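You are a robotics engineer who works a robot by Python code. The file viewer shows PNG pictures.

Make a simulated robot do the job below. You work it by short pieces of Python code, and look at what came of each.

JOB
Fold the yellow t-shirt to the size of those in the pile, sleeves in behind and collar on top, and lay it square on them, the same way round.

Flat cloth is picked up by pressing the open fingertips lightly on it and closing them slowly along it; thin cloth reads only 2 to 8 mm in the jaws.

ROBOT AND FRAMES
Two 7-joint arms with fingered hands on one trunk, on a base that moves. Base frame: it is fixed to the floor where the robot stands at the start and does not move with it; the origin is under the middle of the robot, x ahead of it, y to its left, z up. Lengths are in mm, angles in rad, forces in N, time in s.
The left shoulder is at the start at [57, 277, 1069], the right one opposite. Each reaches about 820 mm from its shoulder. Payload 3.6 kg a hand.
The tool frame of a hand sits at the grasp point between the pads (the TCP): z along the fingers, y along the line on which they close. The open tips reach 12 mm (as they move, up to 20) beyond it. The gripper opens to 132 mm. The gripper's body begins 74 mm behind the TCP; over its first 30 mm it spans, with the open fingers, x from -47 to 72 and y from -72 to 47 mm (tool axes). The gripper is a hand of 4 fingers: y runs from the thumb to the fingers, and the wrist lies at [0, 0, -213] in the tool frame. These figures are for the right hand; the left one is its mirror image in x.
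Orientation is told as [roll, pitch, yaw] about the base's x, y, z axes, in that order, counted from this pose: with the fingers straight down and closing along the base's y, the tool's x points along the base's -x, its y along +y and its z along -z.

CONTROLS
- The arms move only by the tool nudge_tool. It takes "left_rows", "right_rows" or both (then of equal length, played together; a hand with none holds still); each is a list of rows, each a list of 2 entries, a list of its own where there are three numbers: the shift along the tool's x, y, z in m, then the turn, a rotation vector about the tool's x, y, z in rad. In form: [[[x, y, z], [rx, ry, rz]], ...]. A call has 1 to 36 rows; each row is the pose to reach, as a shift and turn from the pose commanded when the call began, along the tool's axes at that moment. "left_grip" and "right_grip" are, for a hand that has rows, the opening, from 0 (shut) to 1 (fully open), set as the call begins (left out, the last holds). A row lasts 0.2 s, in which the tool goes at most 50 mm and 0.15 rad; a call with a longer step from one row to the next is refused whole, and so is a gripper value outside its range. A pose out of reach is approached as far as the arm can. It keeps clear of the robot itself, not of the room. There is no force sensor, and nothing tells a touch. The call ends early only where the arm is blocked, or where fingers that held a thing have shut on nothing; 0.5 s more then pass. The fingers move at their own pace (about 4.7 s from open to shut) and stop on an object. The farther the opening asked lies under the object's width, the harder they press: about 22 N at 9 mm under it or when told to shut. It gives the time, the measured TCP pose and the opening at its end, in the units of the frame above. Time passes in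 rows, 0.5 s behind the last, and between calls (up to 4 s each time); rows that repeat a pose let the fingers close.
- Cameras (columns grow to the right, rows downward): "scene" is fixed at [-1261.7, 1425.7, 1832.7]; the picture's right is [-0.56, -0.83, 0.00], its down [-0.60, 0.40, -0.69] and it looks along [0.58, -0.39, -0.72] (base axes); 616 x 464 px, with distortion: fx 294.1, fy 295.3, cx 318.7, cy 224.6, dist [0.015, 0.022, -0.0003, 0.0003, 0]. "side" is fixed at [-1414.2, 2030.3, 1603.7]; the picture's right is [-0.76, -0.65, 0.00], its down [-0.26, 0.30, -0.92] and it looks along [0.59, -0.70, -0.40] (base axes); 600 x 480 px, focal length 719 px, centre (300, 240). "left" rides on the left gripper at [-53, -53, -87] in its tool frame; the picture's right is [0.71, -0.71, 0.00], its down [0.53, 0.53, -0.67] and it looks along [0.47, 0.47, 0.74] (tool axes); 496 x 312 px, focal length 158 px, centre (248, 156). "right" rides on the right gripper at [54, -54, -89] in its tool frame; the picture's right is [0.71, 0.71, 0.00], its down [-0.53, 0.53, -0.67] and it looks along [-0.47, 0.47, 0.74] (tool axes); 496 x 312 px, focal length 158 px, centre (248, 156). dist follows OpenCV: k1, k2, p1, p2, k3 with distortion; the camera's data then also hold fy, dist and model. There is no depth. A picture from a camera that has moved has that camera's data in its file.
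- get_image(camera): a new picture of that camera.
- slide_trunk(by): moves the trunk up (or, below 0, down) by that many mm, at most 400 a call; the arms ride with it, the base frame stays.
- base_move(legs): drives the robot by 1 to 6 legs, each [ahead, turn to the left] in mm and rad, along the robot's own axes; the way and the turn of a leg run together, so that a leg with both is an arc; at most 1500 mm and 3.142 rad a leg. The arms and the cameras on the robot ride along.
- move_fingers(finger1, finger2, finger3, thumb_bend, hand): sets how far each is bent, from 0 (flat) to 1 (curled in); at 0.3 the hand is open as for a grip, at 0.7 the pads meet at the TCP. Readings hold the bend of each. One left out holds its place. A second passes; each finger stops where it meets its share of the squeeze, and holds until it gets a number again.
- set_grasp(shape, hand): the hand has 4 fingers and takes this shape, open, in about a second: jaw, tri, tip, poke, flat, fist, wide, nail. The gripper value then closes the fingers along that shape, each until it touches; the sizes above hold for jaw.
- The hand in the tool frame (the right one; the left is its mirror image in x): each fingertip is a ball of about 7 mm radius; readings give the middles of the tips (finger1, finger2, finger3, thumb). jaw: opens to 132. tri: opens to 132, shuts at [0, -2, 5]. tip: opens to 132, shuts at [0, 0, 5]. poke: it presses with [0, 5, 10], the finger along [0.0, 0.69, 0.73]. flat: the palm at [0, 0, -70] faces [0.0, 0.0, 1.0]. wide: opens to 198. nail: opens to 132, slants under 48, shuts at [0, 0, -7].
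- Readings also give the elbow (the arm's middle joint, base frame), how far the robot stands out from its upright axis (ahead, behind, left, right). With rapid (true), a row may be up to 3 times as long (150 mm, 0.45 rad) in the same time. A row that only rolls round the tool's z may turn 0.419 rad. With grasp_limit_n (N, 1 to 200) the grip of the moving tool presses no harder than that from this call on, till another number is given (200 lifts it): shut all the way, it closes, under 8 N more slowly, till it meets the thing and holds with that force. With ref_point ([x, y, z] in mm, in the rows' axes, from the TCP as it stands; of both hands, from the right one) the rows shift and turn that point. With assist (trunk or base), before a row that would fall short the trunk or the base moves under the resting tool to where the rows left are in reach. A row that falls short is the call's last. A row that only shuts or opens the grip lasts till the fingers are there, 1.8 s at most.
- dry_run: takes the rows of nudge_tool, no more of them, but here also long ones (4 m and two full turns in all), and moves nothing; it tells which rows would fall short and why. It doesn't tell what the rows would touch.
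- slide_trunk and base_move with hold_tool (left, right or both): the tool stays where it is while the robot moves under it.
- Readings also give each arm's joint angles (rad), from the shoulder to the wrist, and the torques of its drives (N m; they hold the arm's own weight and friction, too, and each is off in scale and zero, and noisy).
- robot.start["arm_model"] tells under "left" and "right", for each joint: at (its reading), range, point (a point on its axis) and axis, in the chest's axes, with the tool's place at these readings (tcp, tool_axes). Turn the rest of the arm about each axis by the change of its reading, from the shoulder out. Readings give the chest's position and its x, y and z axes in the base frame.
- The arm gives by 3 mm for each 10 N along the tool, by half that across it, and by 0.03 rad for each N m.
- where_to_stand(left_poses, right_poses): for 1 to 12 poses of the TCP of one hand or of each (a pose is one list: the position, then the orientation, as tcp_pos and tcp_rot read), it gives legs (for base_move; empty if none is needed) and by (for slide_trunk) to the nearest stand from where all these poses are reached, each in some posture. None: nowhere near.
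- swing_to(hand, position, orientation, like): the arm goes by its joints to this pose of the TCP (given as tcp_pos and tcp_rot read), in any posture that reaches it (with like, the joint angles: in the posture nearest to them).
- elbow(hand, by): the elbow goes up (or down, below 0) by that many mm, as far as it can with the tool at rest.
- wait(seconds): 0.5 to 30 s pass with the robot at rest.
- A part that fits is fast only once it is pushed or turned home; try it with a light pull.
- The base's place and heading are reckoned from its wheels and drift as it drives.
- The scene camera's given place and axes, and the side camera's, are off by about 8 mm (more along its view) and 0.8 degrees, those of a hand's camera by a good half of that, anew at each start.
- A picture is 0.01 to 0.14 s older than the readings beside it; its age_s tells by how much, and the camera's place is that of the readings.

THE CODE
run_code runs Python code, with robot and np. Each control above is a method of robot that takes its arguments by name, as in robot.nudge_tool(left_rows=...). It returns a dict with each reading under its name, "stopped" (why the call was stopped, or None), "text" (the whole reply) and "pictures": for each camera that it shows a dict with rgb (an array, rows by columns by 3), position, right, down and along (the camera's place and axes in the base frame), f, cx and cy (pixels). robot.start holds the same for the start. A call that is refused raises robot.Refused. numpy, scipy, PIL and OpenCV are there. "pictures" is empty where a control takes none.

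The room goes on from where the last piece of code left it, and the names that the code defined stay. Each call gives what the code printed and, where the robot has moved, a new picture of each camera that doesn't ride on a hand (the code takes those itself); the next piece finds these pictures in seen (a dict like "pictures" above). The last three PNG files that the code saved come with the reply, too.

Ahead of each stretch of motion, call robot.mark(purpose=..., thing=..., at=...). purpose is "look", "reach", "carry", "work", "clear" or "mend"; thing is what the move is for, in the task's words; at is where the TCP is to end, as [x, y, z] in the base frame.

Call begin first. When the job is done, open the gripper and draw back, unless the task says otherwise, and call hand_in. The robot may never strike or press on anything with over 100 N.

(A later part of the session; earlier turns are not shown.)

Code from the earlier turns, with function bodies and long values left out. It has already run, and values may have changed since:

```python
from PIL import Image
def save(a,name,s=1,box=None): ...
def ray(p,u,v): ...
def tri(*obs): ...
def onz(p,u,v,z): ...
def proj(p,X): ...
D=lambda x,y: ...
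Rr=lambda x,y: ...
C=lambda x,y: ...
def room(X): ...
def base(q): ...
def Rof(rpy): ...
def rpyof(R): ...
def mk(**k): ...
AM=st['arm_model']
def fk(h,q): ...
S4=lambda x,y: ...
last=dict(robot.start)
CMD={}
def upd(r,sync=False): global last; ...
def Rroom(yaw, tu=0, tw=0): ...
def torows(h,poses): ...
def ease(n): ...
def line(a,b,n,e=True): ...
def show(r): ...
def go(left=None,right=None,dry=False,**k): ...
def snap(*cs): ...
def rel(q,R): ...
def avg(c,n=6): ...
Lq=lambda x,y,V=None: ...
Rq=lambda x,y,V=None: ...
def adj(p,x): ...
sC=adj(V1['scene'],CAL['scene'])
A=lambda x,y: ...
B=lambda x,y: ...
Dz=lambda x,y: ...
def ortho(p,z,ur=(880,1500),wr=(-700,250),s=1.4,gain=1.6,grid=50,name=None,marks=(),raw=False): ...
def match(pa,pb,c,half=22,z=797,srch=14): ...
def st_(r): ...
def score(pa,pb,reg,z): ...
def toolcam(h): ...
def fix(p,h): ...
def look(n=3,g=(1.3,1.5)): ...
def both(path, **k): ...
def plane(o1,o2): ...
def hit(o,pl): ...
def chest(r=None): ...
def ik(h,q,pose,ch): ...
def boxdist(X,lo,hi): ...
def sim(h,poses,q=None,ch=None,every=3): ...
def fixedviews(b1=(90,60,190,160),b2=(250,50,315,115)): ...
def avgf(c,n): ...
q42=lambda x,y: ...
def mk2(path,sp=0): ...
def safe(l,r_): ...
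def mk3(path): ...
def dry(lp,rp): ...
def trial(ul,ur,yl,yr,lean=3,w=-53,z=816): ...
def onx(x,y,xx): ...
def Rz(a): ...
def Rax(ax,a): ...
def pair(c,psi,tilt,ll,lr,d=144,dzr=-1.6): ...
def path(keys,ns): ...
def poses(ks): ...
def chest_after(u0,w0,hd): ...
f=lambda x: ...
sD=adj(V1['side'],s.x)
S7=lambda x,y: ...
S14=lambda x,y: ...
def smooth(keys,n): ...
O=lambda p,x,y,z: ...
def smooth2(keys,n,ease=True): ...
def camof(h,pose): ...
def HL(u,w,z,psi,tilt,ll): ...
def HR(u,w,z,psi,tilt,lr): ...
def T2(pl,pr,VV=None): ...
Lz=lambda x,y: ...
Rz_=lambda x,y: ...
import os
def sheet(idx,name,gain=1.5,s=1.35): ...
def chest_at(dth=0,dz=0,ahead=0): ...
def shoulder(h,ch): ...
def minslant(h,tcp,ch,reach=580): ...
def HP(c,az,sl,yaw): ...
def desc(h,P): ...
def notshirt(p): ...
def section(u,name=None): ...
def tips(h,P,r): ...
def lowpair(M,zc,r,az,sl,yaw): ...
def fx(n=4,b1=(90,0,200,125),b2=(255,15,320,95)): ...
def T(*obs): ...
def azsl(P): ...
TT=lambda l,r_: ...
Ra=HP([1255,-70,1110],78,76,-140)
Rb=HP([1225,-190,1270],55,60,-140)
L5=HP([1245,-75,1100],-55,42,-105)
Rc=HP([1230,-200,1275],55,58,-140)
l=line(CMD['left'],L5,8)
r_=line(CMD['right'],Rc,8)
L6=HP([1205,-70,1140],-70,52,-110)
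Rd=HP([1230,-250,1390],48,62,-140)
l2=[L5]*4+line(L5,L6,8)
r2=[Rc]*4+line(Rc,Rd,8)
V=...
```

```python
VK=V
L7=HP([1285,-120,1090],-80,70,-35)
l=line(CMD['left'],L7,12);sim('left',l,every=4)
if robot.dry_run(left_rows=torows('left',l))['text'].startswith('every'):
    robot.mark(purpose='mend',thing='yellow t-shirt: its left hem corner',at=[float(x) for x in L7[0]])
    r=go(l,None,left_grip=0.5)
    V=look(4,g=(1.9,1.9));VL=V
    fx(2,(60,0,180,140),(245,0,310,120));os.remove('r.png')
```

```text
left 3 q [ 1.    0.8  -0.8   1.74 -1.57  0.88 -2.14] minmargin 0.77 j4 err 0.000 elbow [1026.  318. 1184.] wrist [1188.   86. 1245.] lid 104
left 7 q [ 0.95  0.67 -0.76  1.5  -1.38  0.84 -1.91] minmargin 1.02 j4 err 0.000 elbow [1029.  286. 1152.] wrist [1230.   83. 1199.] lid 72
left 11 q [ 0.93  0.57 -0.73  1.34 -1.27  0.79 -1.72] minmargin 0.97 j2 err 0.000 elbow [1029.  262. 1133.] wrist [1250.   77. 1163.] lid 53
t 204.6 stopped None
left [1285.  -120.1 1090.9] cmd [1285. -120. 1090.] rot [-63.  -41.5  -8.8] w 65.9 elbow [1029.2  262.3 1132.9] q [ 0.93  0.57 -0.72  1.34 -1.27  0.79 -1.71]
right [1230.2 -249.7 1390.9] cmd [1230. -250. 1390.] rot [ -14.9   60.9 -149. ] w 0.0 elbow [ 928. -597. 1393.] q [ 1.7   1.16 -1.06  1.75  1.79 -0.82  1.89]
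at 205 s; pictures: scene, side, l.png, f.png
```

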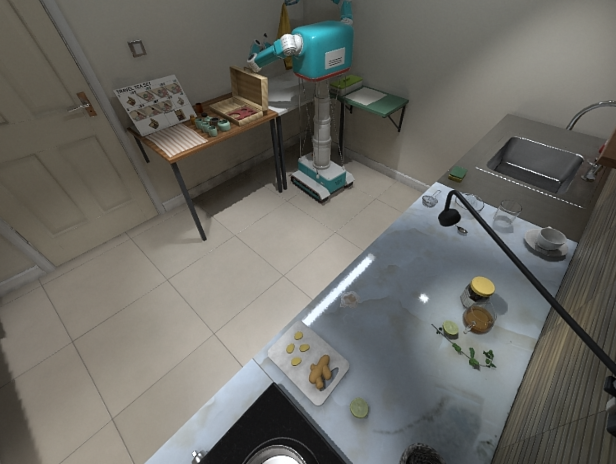

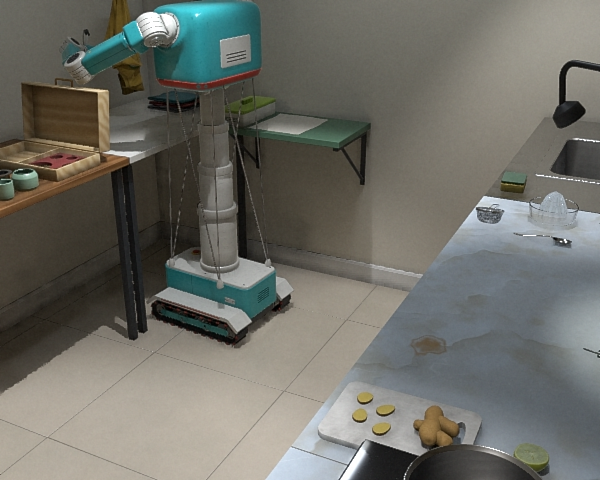

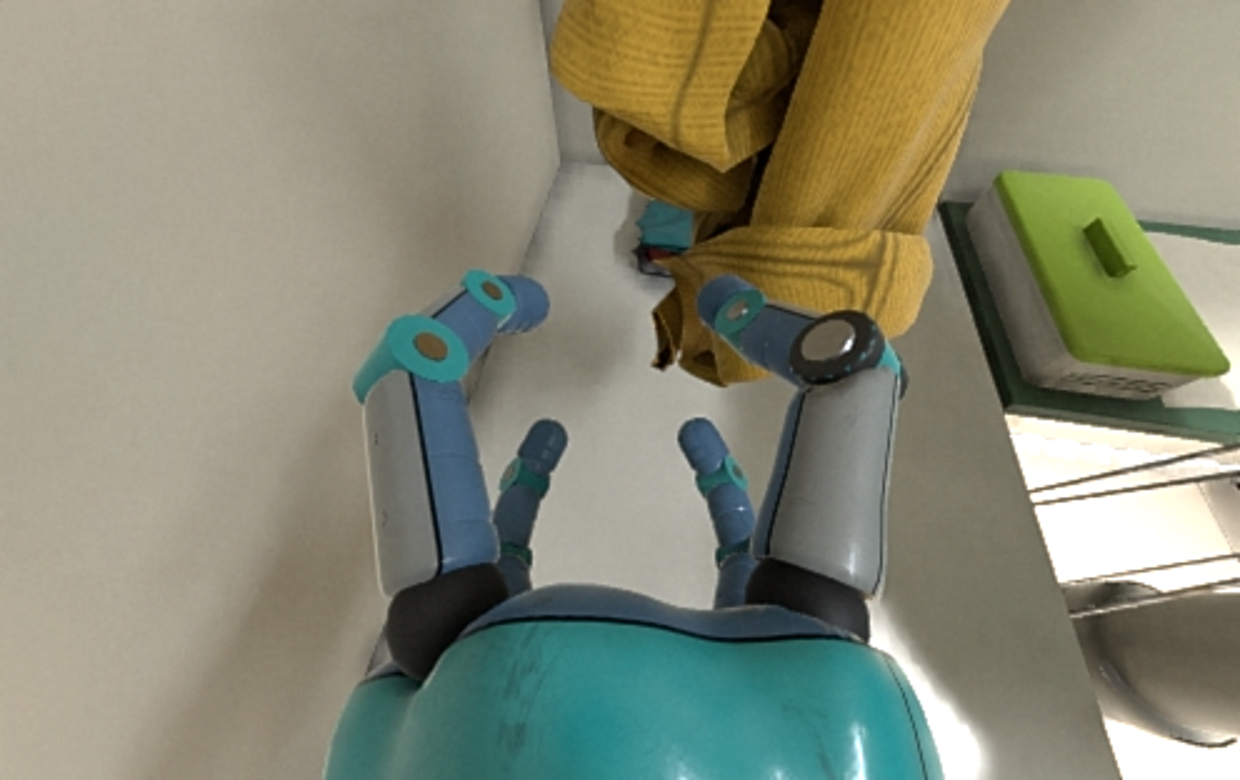

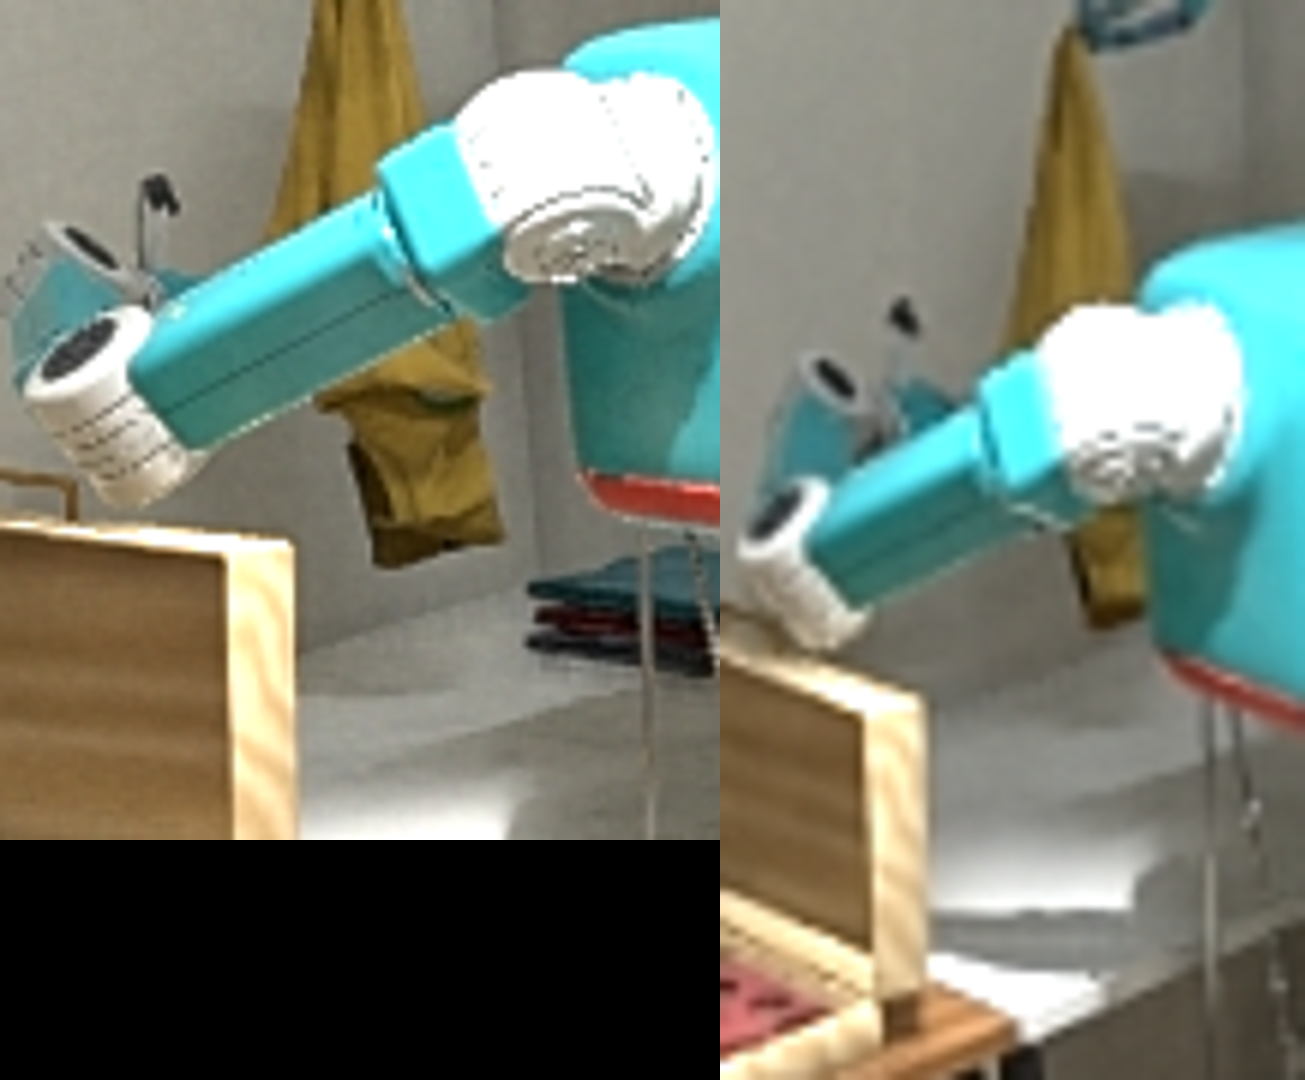

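```python
r=robot.elbow(hand='left',by=130);upd(r,sync=False);show(r)
V=look(8,g=(1.9,1.9));VL=V;os.remove('r.png');os.remove('l.png')
save(np.clip(VL['left']['rgb']*2.6,0,255).astype(np.uint8),'a.png',6,box=(210,0,410,165))
save(np.ascontiguousarray(np.rot90(np.clip(VK['left']['rgb']*2.3,0,255).astype(np.uint8)[0:140,60:300],-1)),'b.png',5)
```

```text
t 206.5 stopped None
left [1285.3 -119.3 1090.7] cmd [1285. -120. 1090.] rot [-62.8 -41.9  -8.8] w 65.9 elbow [1061.9  276.8 1262. ] q [ 1.39  0.78 -1.57  1.36 -0.03  0.44 -2.44]
right [1230.3 -249.7 1391.2] cmd [1230. -250. 1390.] rot [ -14.9   60.9 -149. ] w 0.0 elbow [ 928.  -595.9 1390. ] q [ 1.71  1.16 -1.06  1.74  1.8  -0.83  1.89]
at 207 s; pictures: scene, side, a.png, b.png
```

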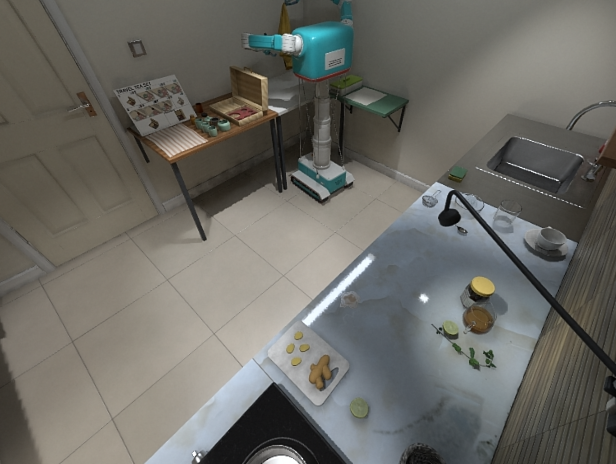

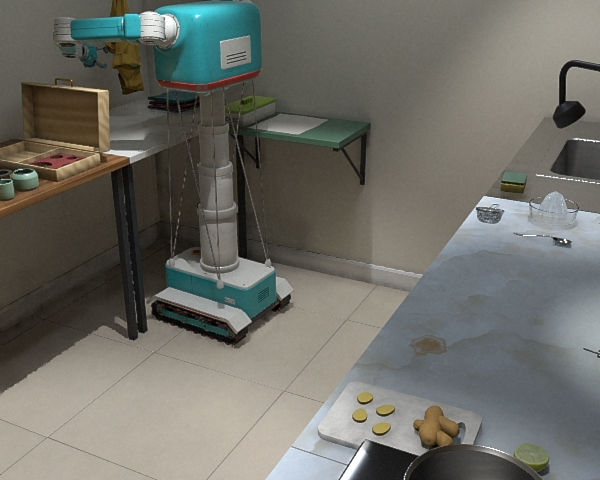

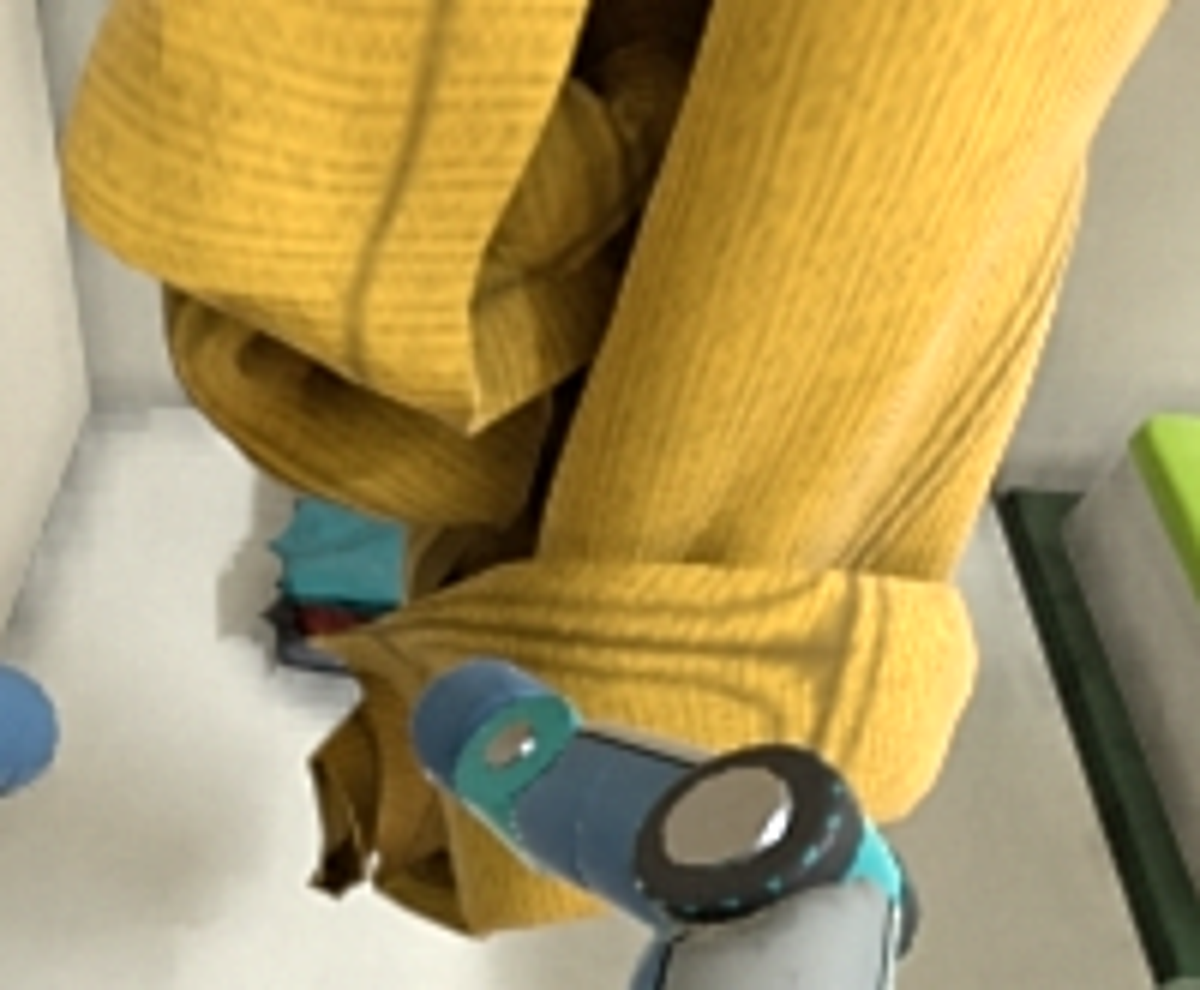

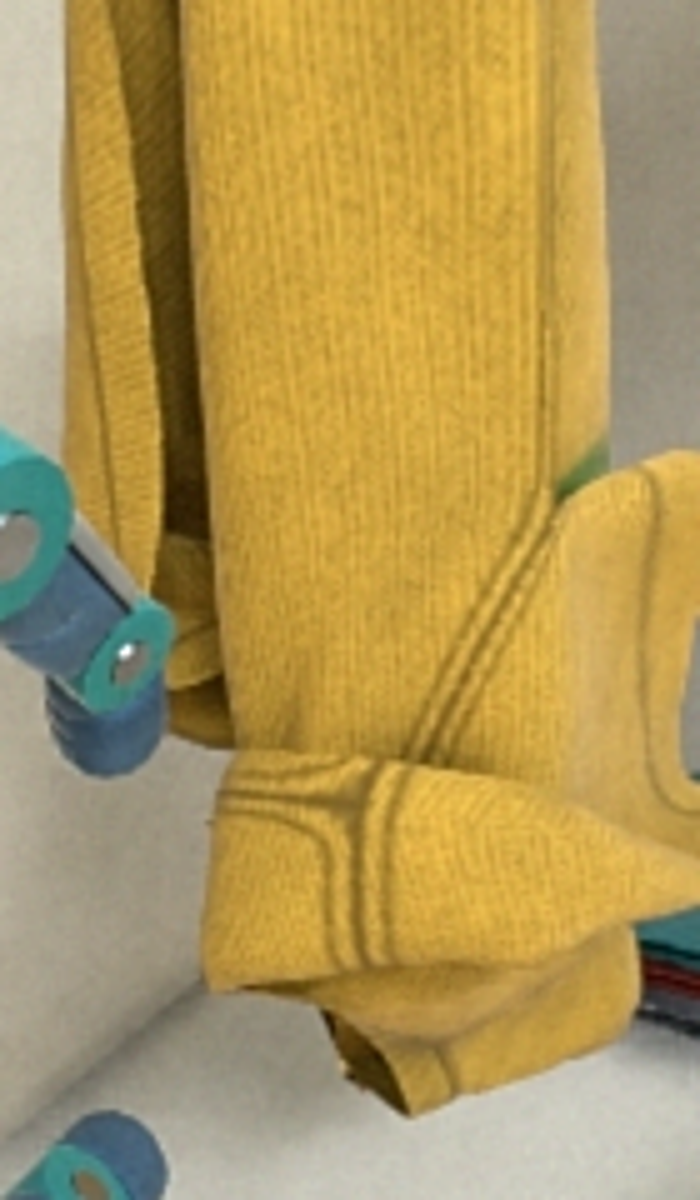

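```python
a=VL['left'];b=VK['left']
A=lambda x,y:(a,210+x/6,y/6);B=lambda x,y:(b,60+y/5,140-x/5)
print(room(a['position']),room(b['position']))
print('foldtip',T(A(475,430),B(150,690)),T(A(475,430),B(165,690)))
print('rollbottom',T(A(500,525),B(228,745)))
print('shoulderpt',T(A(850,655),B(362,808)))
print('flap top',T(A(575,80),B(165,535)))
print('cuff',T(A(335,895),B(350,1078)),T(A(480,935),B(410,1113)))
fx(3,(90,0,165,110),(265,0,310,85))
```

```text
[1275.4  -64.7 1200.6] [1103.2  -37.1 1204.1]
foldtip (array([1264., -182., 1127.]), [2.2, 2.2]) (array([1264., -186., 1124.]), [2.5, 2.5])
rollbottom (array([1256., -196., 1103.]), [2.8, 2.8])
shoulderpt (array([1206., -178., 1102.]), [2.8, 2.8])
flap top (array([1261., -194., 1159.]), [4.1, 4.1])
cuff (array([1268., -238.,  924.]), [6.0, 6.0]) (array([1226., -212.,  956.]), [5.6, 5.6])
at 207 s; pictures: f.png
```

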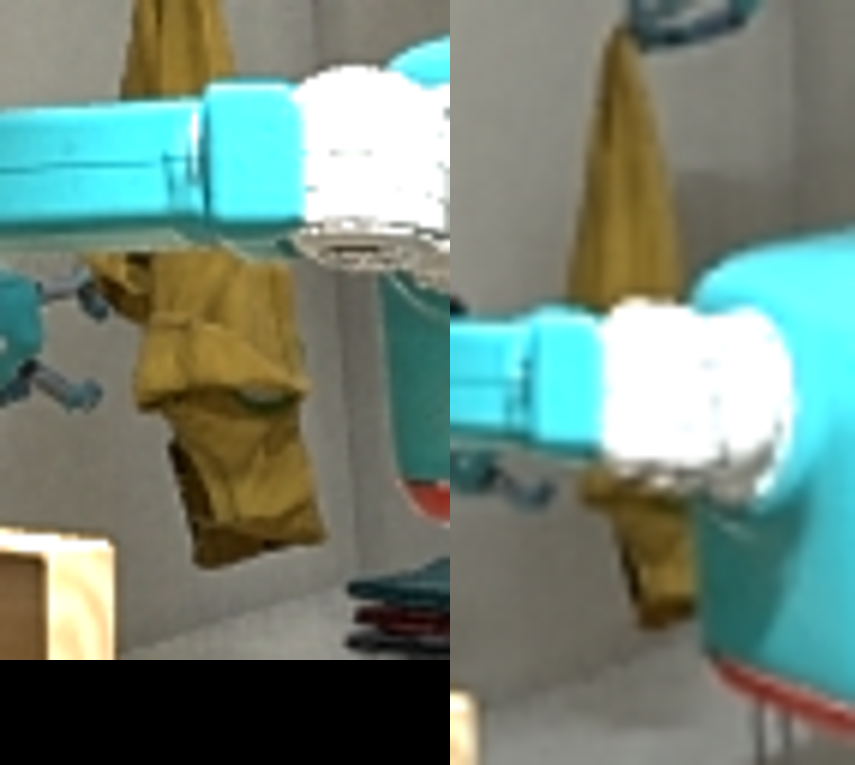

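```python
def lidmin(poses):
    q=np.array(last['left_joint angles']);ch=chest();m=1e9
    for ps in poses:
        q,e=ik('left',q,ps,ch);pts=room(fk('left',q)[2]@ch[1].T+ch[0])
        seg=np.vstack([np.linspace(pts[1],pts[3],8),np.linspace(pts[3],pts[5],12),np.linspace(pts[5],room(ps[0]-74*ps[1][:,2]),6)])
        m=min(m,boxdist(seg,[915,245,790],[1300,340,1080]).min())
    return m
def elbw(poses):
    q=np.array(last['right_joint angles']);ch=chest();m=0
    for ps in poses:
        q,e=ik('right',q,ps,ch);m=min(m,room(fk('right',q)[2]@ch[1].T+ch[0])[3][1])
    return m
def ok(l=None,r_=None):
    a={}
    if l is not None:a['left_rows']=torows('left',l)
    if r_ is not None:a['right_rows']=torows('right',r_)
    t=robot.dry_run(**a)['text'];g=t.startswith('every')
    if not g:print(t[:500])
    lm=lidmin(l) if l is not None else 999;ew=elbw(r_) if r_ is not None else 0
    print('reach',g,'lid',round(lm),'relbow',round(ew));return g and lm>95 and ew>-616
L8=HP([1268,-156,1138],-88,88,-43)
l=line(CMD['left'],L8,6);sim('left',l,every=3)
if ok(l):
    r=go(l,None,left_grip=0.27)
    V=look(3,g=(2.2,1.9));VM=V;os.remove('r.png')
```

```text
left 2 q [ 1.29  0.73 -1.42  1.31  0.01  0.55 -2.55] minmargin 0.46 j7 err 0.000 elbow [1061.  271. 1232.] wrist [1255.   70. 1155.] lid 132
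left 5 q [ 1.22  0.66 -1.3   1.24  0.05  0.66 -2.64] minmargin 0.36 j7 err 0.000 elbow [1061.  257. 1207.] wrist [1260.   57. 1145.] lid 118
reach True lid 118 relbow 0
t 208.4 stopped None
left [1267.8 -155.8 1138.7] cmd [1268. -156. 1138.] rot [-87.2 -45.    0.2] w 36.3 elbow [1059.4  258.9 1206.1] q [ 1.22  0.67 -1.28  1.25  0.03  0.65 -2.62]
right [1230.2 -249.7 1390.9] cmd [1230. -250. 1390.] rot [ -14.9   60.9 -149. ] w 0.0 elbow [ 928.  -595.9 1390. ] q [ 1.71  1.16 -1.06  1.74  1.8  -0.83  1.89]
at 208 s; pictures: scene, side, l.png
```

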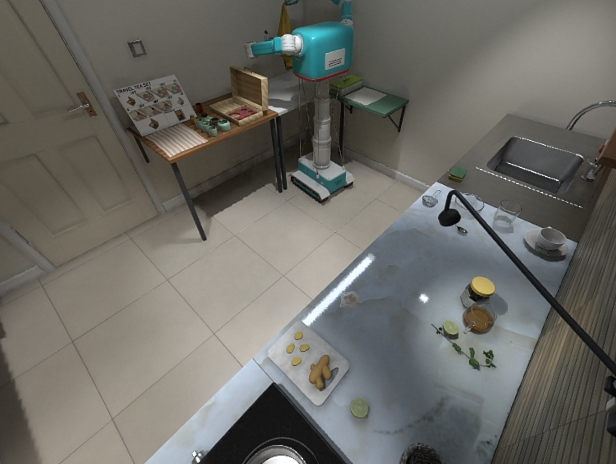

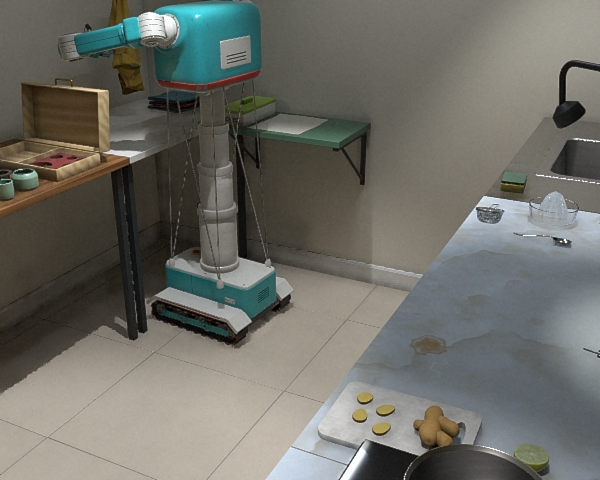

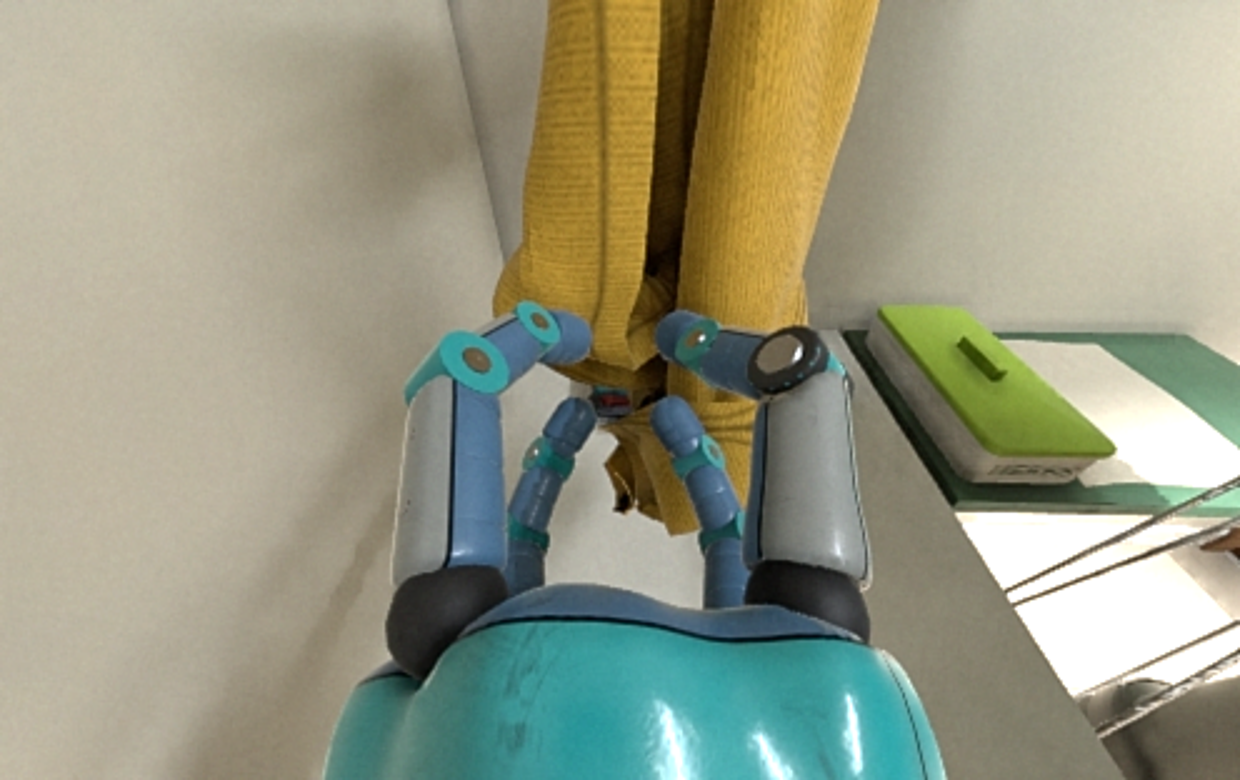

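```python
print(T(A(475,430),(VM['left'],633/2.5,370/2.5)))
L9=HP([1271,-192,1135],-88,88,-43)
l=line(CMD['left'],L9,5)
if ok(l):
    r=go(l,None)
    V=look(1,g=(2.2,1.9));save(np.clip(V['left']['rgb']*2.4,0,255).astype(np.uint8),'a.png',5,box=(170,80,330,220))
    r=go([L9]*7,None,left_grip=0.0);print(r['left_fingertips'])
    V=look(2,g=(2.2,1.9));save(np.clip(V['left']['rgb']*2.4,0,255).astype(np.uint8),'b.png',5,box=(170,80,330,220));os.remove('r.png');os.remove('l.png')
```

```text
(array([1264., -195., 1116.]), [0.5, 0.5])
reach True lid 117 relbow 0
t 209.8 stopped None
left [1271.4 -191.8 1135.9] cmd [1271. -192. 1135.] rot [-87.2 -45.1   0.1] w 35.9 elbow [1066.6  225.9 1201.8] q [ 1.24  0.56 -1.28  1.17  0.01  0.64 -2.62]
right [1230.1 -249.8 1390.9] cmd [1230. -250. 1390.] rot [ -14.9   60.9 -149. ] w 0.0 elbow [ 928.  -595.9 1390. ] q [ 1.71  1.16 -1.06  1.74  1.8  -0.83  1.89]
t 214.9 stopped None
left [1271.3 -191.8 1135.7] cmd [1271. -192. 1135.] rot [-87.2 -45.1   0.1] w 0.0 elbow [1066.7  226.  1200.8] q [ 1.24  0.56 -1.28  1.17  0.01  0.64 -2.62]
right [1230.2 -249.9 1390.9] cmd [1230. -250. 1390.] rot [ -14.9   60.9 -149. ] w 0.0 elbow [ 928.  -595.9 1390. ] q [ 1.71  1.16 -1.06  1.74  1.8  -0.83  1.89]
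[[-6.4, -0.2, 10.6], [-0.4, 9.7, 8.7], [4.4, 0.0, 9.3], [0.4, -3.8, 7.3]]
at 215 s; pictures: scene, side, a.png, b.png
```

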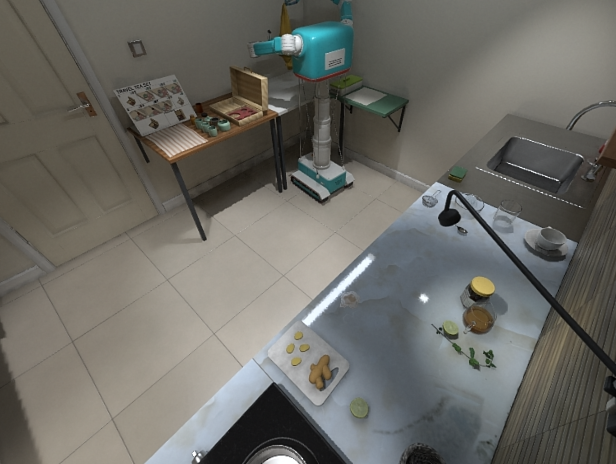

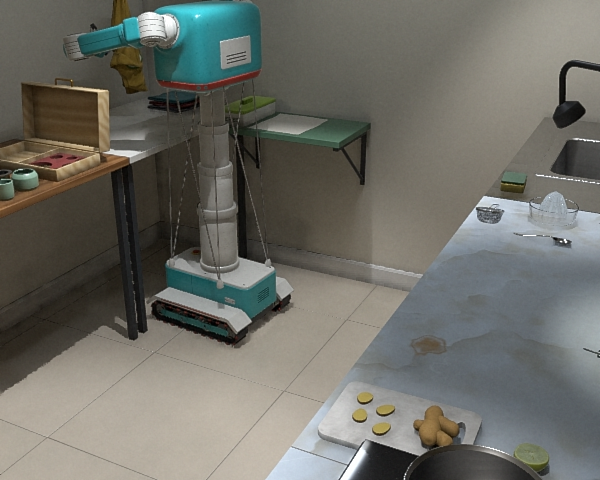

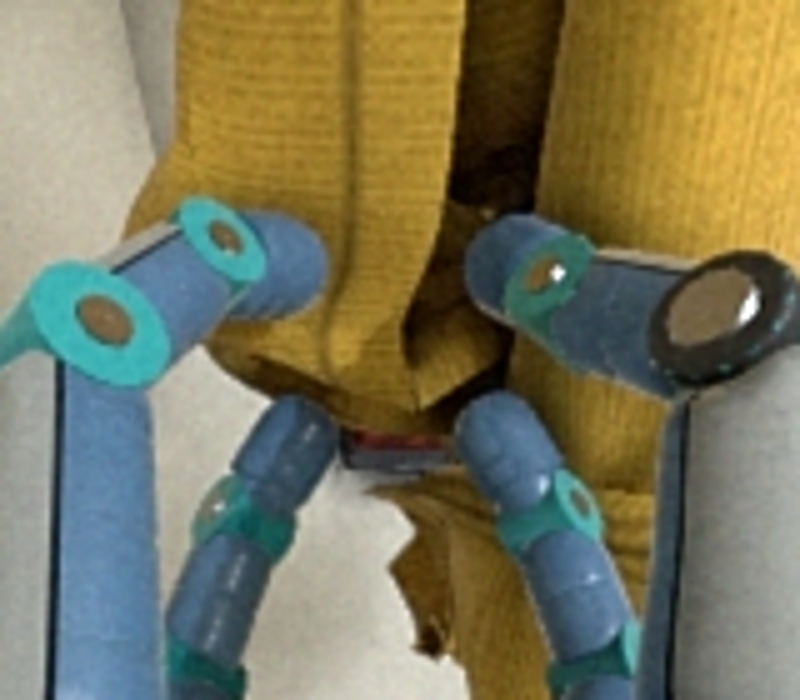

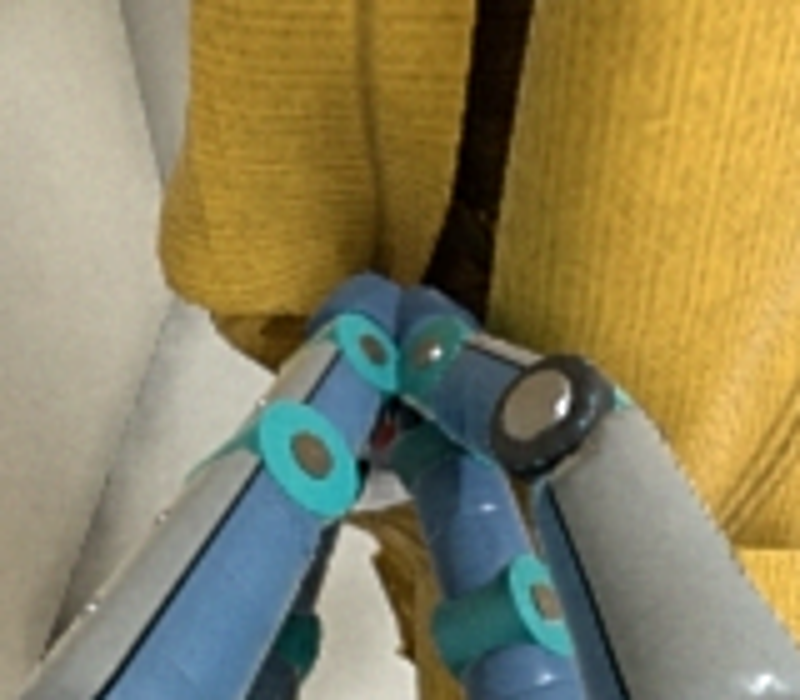

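```python
L10=HP([1285,-165,1120],-100,92,-55)
l=line(CMD['left'],L10,7)
if ok(l):
    r=go(l,None,left_grip=0.3)
    look(3);look(3);V=look(4,g=(2.2,1.9));VN=V;os.remove('r.png');os.remove('l.png')
    save(np.clip(V['left']['rgb']*2.4,0,255).astype(np.uint8),'a.png',6,box=(170,40,340,200))
    fx(3,(90,0,165,110),(265,0,310,85))
```

```text
reach True lid 120 relbow 0
t 216.9 stopped None
left [1285.3 -165.4 1121.3] cmd [1285. -165. 1120.] rot [-92.9 -44.9  -7.9] w 40.2 elbow [1068.7  163.7 1192. ] q [ 1.26  0.36 -1.29  0.6   0.02  1.22 -2.65]
right [1230.1 -249.8 1391. ] cmd [1230. -250. 1390.] rot [ -14.9   60.9 -149. ] w 0.0 elbow [ 927.9 -596.8 1392. ] q [ 1.7   1.16 -1.06  1.75  1.79 -0.82  1.89]
at 218 s; pictures: scene, side, a.png, f.png
```

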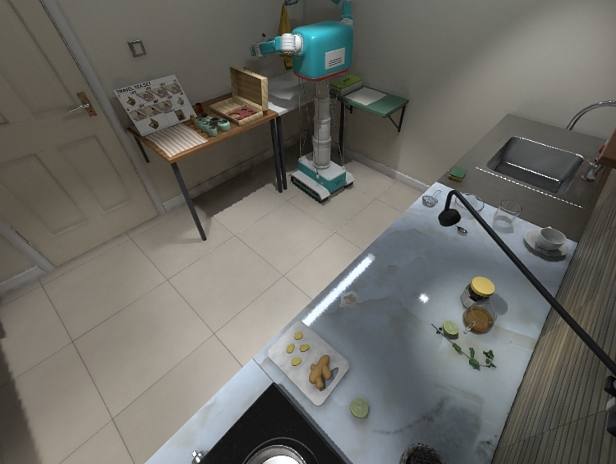

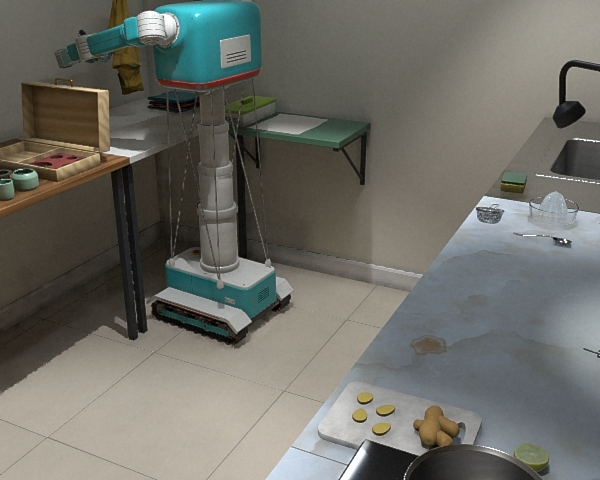

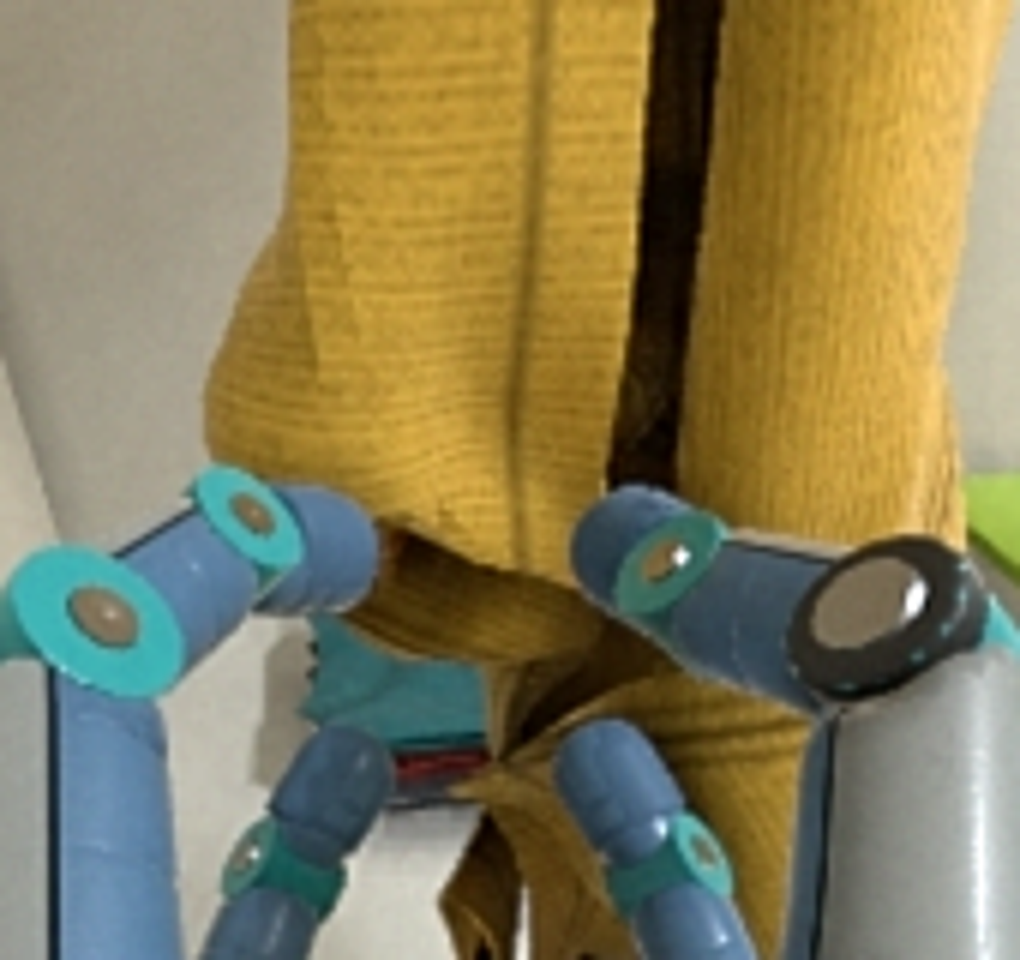

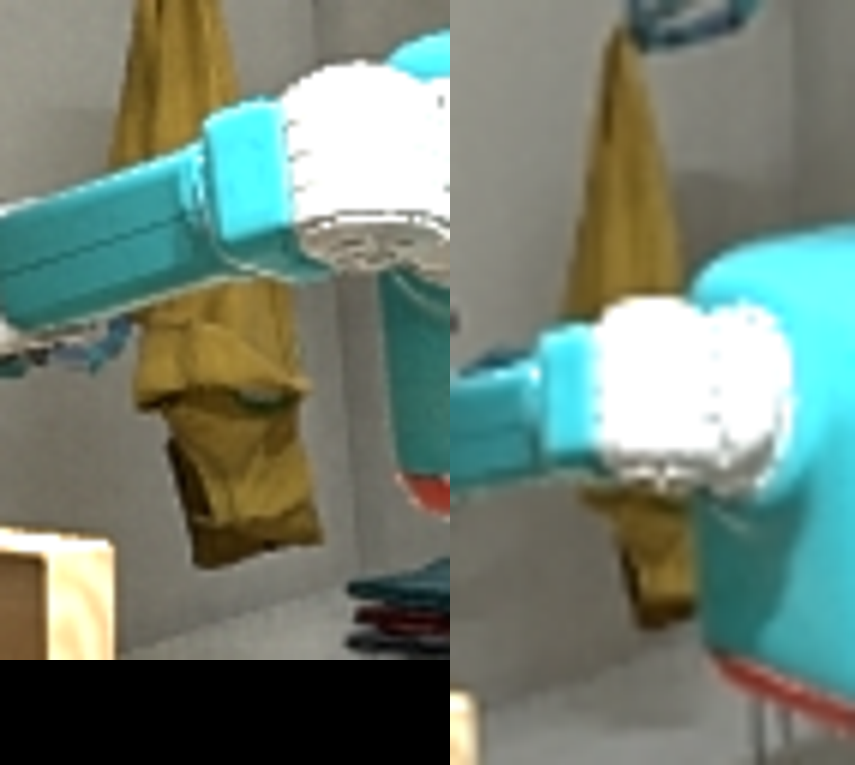

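```python
V=look(4)
fx(4,(60,0,260,170),(240,5,340,125))
show(last)
```

```text
t 216.9 stopped None
left [1285.3 -165.4 1121.3] cmd [1285. -165. 1120.] rot [-92.9 -44.9  -7.9] w 40.2 elbow [1068.7  163.7 1192. ] q [ 1.26  0.36 -1.29  0.6   0.02  1.22 -2.65]
right [1230.1 -249.8 1391. ] cmd [1230. -250. 1390.] rot [ -14.9   60.9 -149. ] w 0.0 elbow [ 927.9 -596.8 1392. ] q [ 1.7   1.16 -1.06  1.75  1.79 -0.82  1.89]
at 218 s; pictures: l.png, r.png
```

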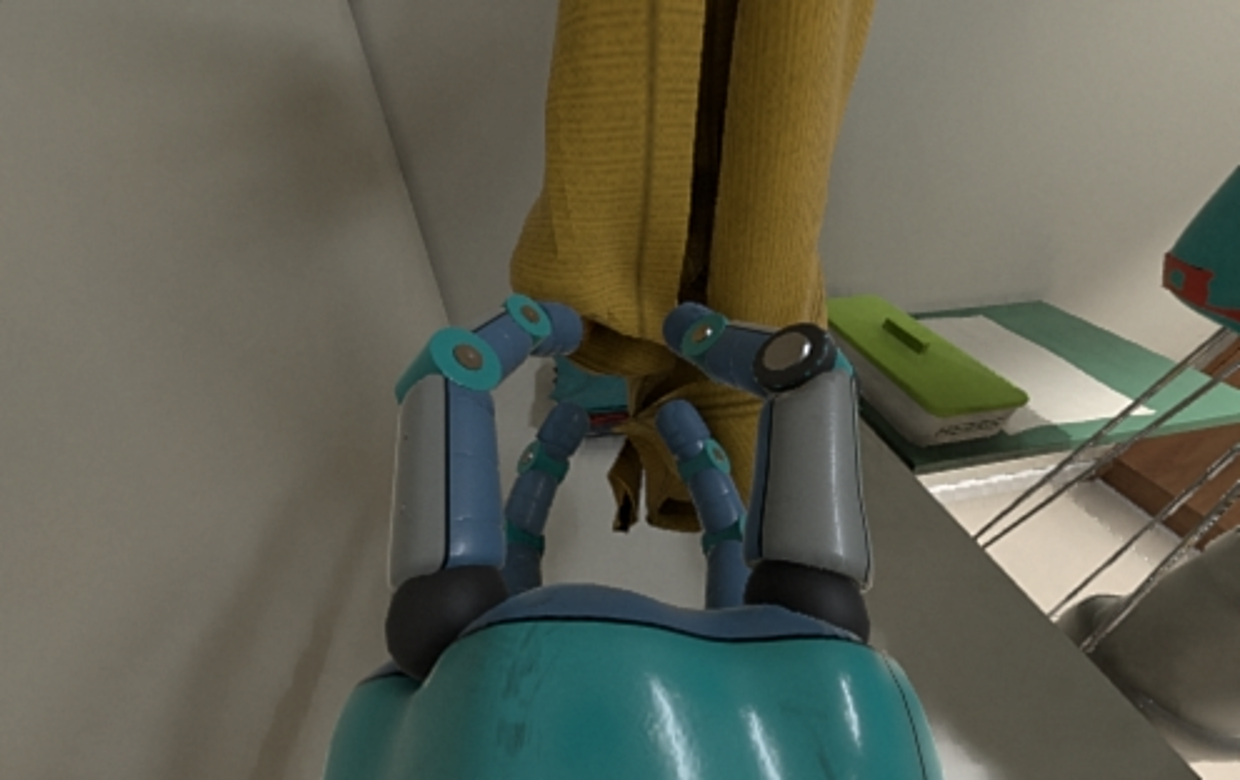

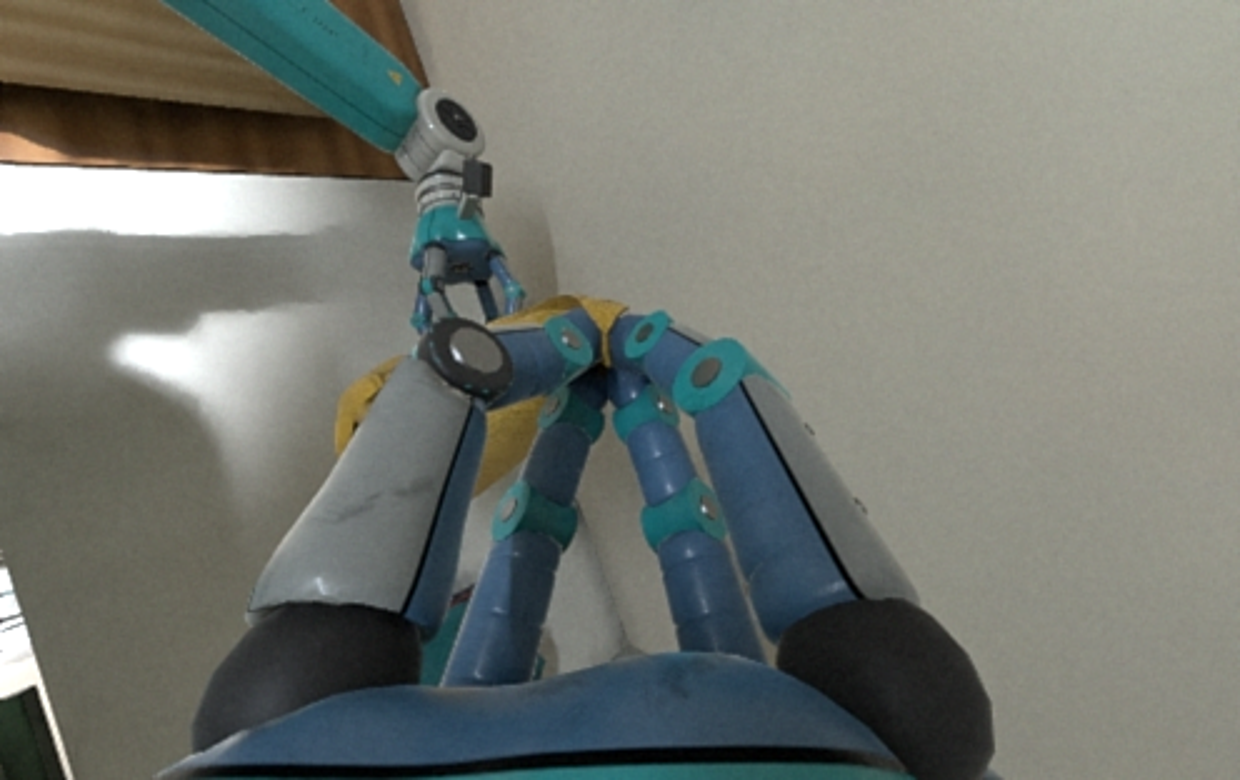

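View f.png

```text
The path f.png is not an absolute path, it should start with `/`. Maybe you meant /f.png?
```

```python
import os;print(os.getcwd())
fx(6,(70,0,230,150),(250,5,330,105))
```

```text
/workdir/runs/start0
at 218 s; pictures: f.png
```

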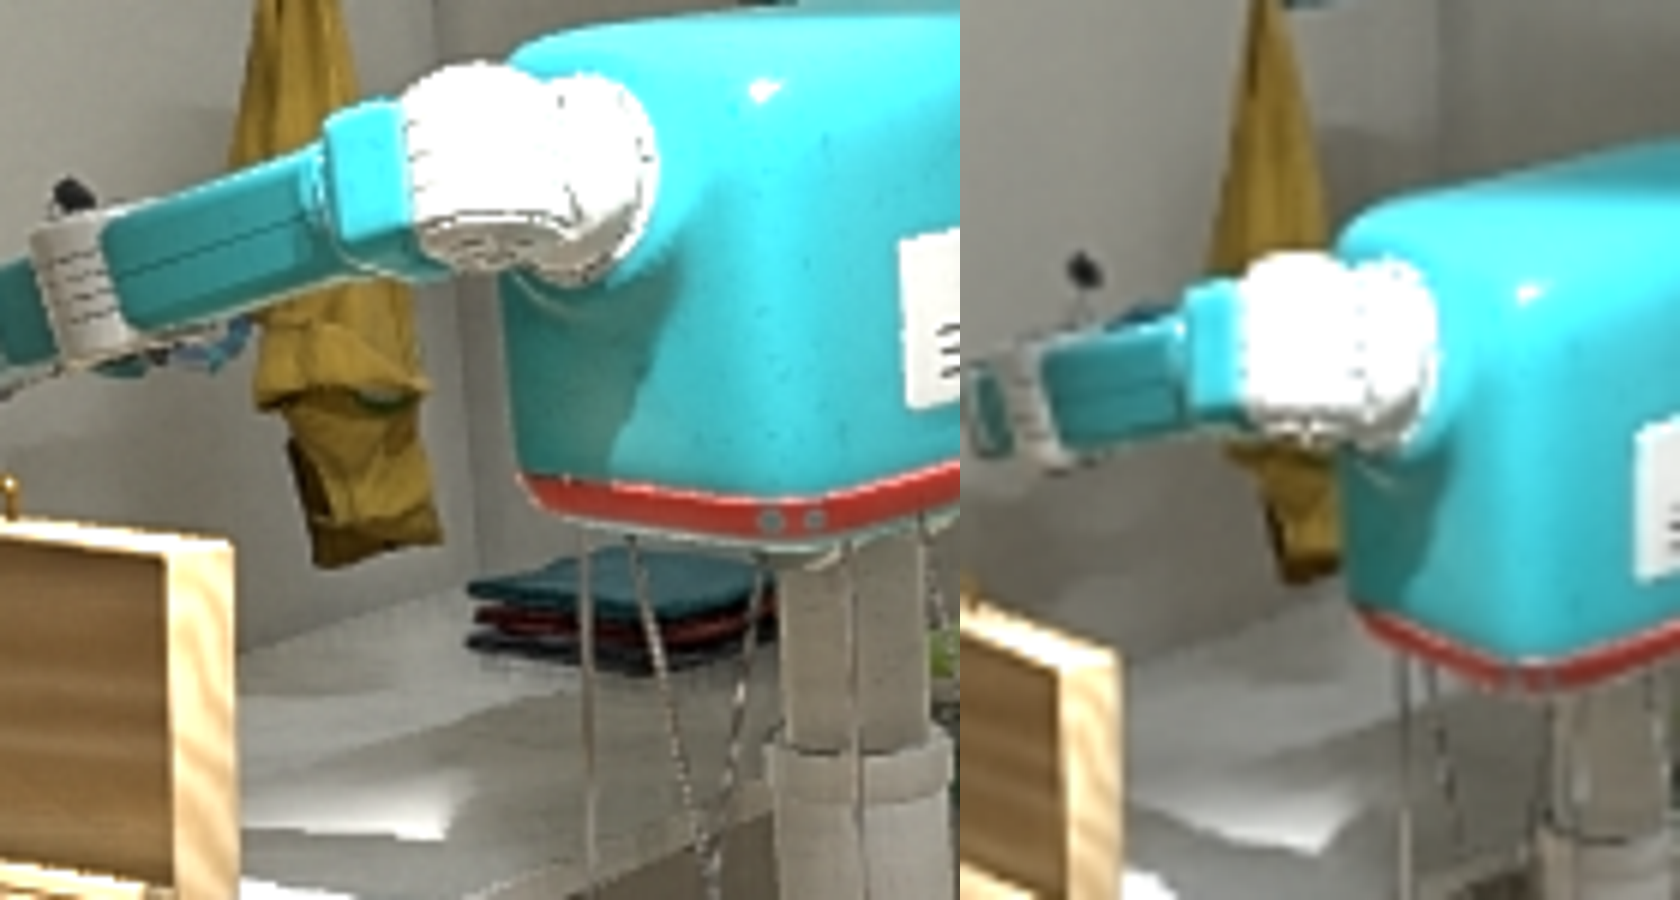

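```python
p=V['left']
im=Image.fromarray(np.clip(p['rgb']*2.2,0,255).astype(np.uint8)).crop((205,120,325,230));im=im.resize((1080,990),Image.BICUBIC);im.save('l.png')
for a in [(625,530),(650,522),(700,530),(610,475)]:
    for b in [(315,565),(440,542),(290,440)]:
        print(a,b,T((p,a[0]/2.5,a[1]/2.5),(sD,70+b[0]/6,b[1]/6)), T((p,a[0]/2.5,a[1]/2.5),(sC,70+b[0]/6,b[1]/6))[1])
print(sD['position'],sC['position'])
print(AM['left']['range'],AM['right']['range'])
print({k:v for k,v in last.items() if k not in('text','pictures')})
```

```text
(625, 530) (315, 565) (array([1274., -233.,  917.]), [6.3, 6.3]) [545.8, 545.8]
(625, 530) (440, 542) (array([1242., -278.,  907.]), [38.4, 38.4]) [491.5, 491.5]
(625, 530) (290, 440) (array([1273., -195., 1009.]), [10.1, 10.1]) [502.3, 502.3]
(650, 522) (315, 565) (array([1259., -225.,  924.]), [13.6, 13.6]) [543.2, 543.2]
(650, 522) (440, 542) (array([1226., -272.,  912.]), [30.1, 30.1]) [488.9, 488.9]
(650, 522) (290, 440) (array([1263., -190., 1013.]), [5.0, 5.0]) [498.7, 498.7]
(700, 530) (315, 565) (array([1232., -200.,  936.]), [19.6, 19.6]) [549.4, 549.4]
(700, 530) (440, 542) (array([1196., -246.,  923.]), [22.8, 22.8]) [493.1, 493.1]
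(700, 530) (290, 440) (array([1243., -174., 1019.]), [0.6, 0.6]) [505.1, 505.1]
(610, 475) (315, 565) (array([1287., -269.,  920.]), [22.4, 22.4]) [511.6, 511.6]
(610, 475) (440, 542) (array([1258., -326.,  904.]), [20.9, 20.9]) [463.6, 463.6]
(610, 475) (290, 440) (array([1283., -222., 1009.]), [1.1, 1.1]) [464.1, 464.1]
[-1416.89109031  2028.97854405  1607.50652972] [-1261.74441663  1424.25226795  1833.8480463 ]
[[-1.15192, 2.96706], [-0.40143, 2.56563], [-2.56563, 2.56563], [0.03491, 2.51327], [-2.86234, 2.86234], [-2.00713, 2.00713], [-3.00197, 3.00197]] [[-1.15192, 2.96706], [-0.40143, 2.56563], [-2.56563, 2.56563], [0.03491, 2.51327], [-2.86234, 2.86234], [-2.00713, 2.00713], [-3.00197, 3.00197]]
{'stopped': None, 'clock': 216.9, 'left_tcp_pos': [1287.0, 151.3, 1121.3], 'left_tcp_rot': [-1.621, -0.784, 0.107], 'left_grip_width': 40.2, 'left_shape': 'jaw', 'left_bend': [0.58, 0.58, 0.58, 0.58], 'left_fingertips': [[-27.0, -0.1, 4.9], [-0.9, 26.4, 5.0], [27.4, -0.1, 4.6], [0.6, -27.1, 5.2]], 'left_joint angles': [1.265, 0.361, -1.293, 0.599, 0.019, 1.222, -2.646], 'left_joint torques': [15.93, 3.93, 3.15, -0.01, 0.54, 0.27, -0.05], 'left_elbow': [997.1, 418.0, 1192.0], 'right_tcp_pos': [1254.0, 56.0, 1391.0], 'right_tcp_rot': [-0.26, 1.063, -2.356], 'right_grip_width': 0.0, 'right_shape': 'jaw', 'right_bend': [0.69, 0.69, 0.67, 0.69], 'right_fingertips': [[5.7, -0.4, 7.6], [0.8, 4.2, 8.8], [-6.4, -0.4, 9.9], [-0.1, -8.9, 5.6]], 'right_joint angles': [1.7, 1.162, -1.063, 1.751, 1.794, -0.817, 1.892], 'right_joint torques': [11.13, 3.3, 6.72, -0.79, -0.25, 0.65, -0.02], 'right_elbow': [1044.9, -353.9, 1392.0], "left joints allow a turn about the tool's z of": [0.349, -5.934], 'trunk travel left (down, up)': [-541.0, 134.0], 'robot x, y, heading': [711.7, 70.5, 0.164],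 'stands out': [650.0, 260.0, 360.0, 540.0], 'chest position': [712.3, 70.1, 1264.8], 'chest axes': [[0.986, 0.1664, -0.0059], [-0.1664, 0.9861, 0.0], [0.0059, 0.001, 1.0]]}
at 218 s; pictures: l.png
```

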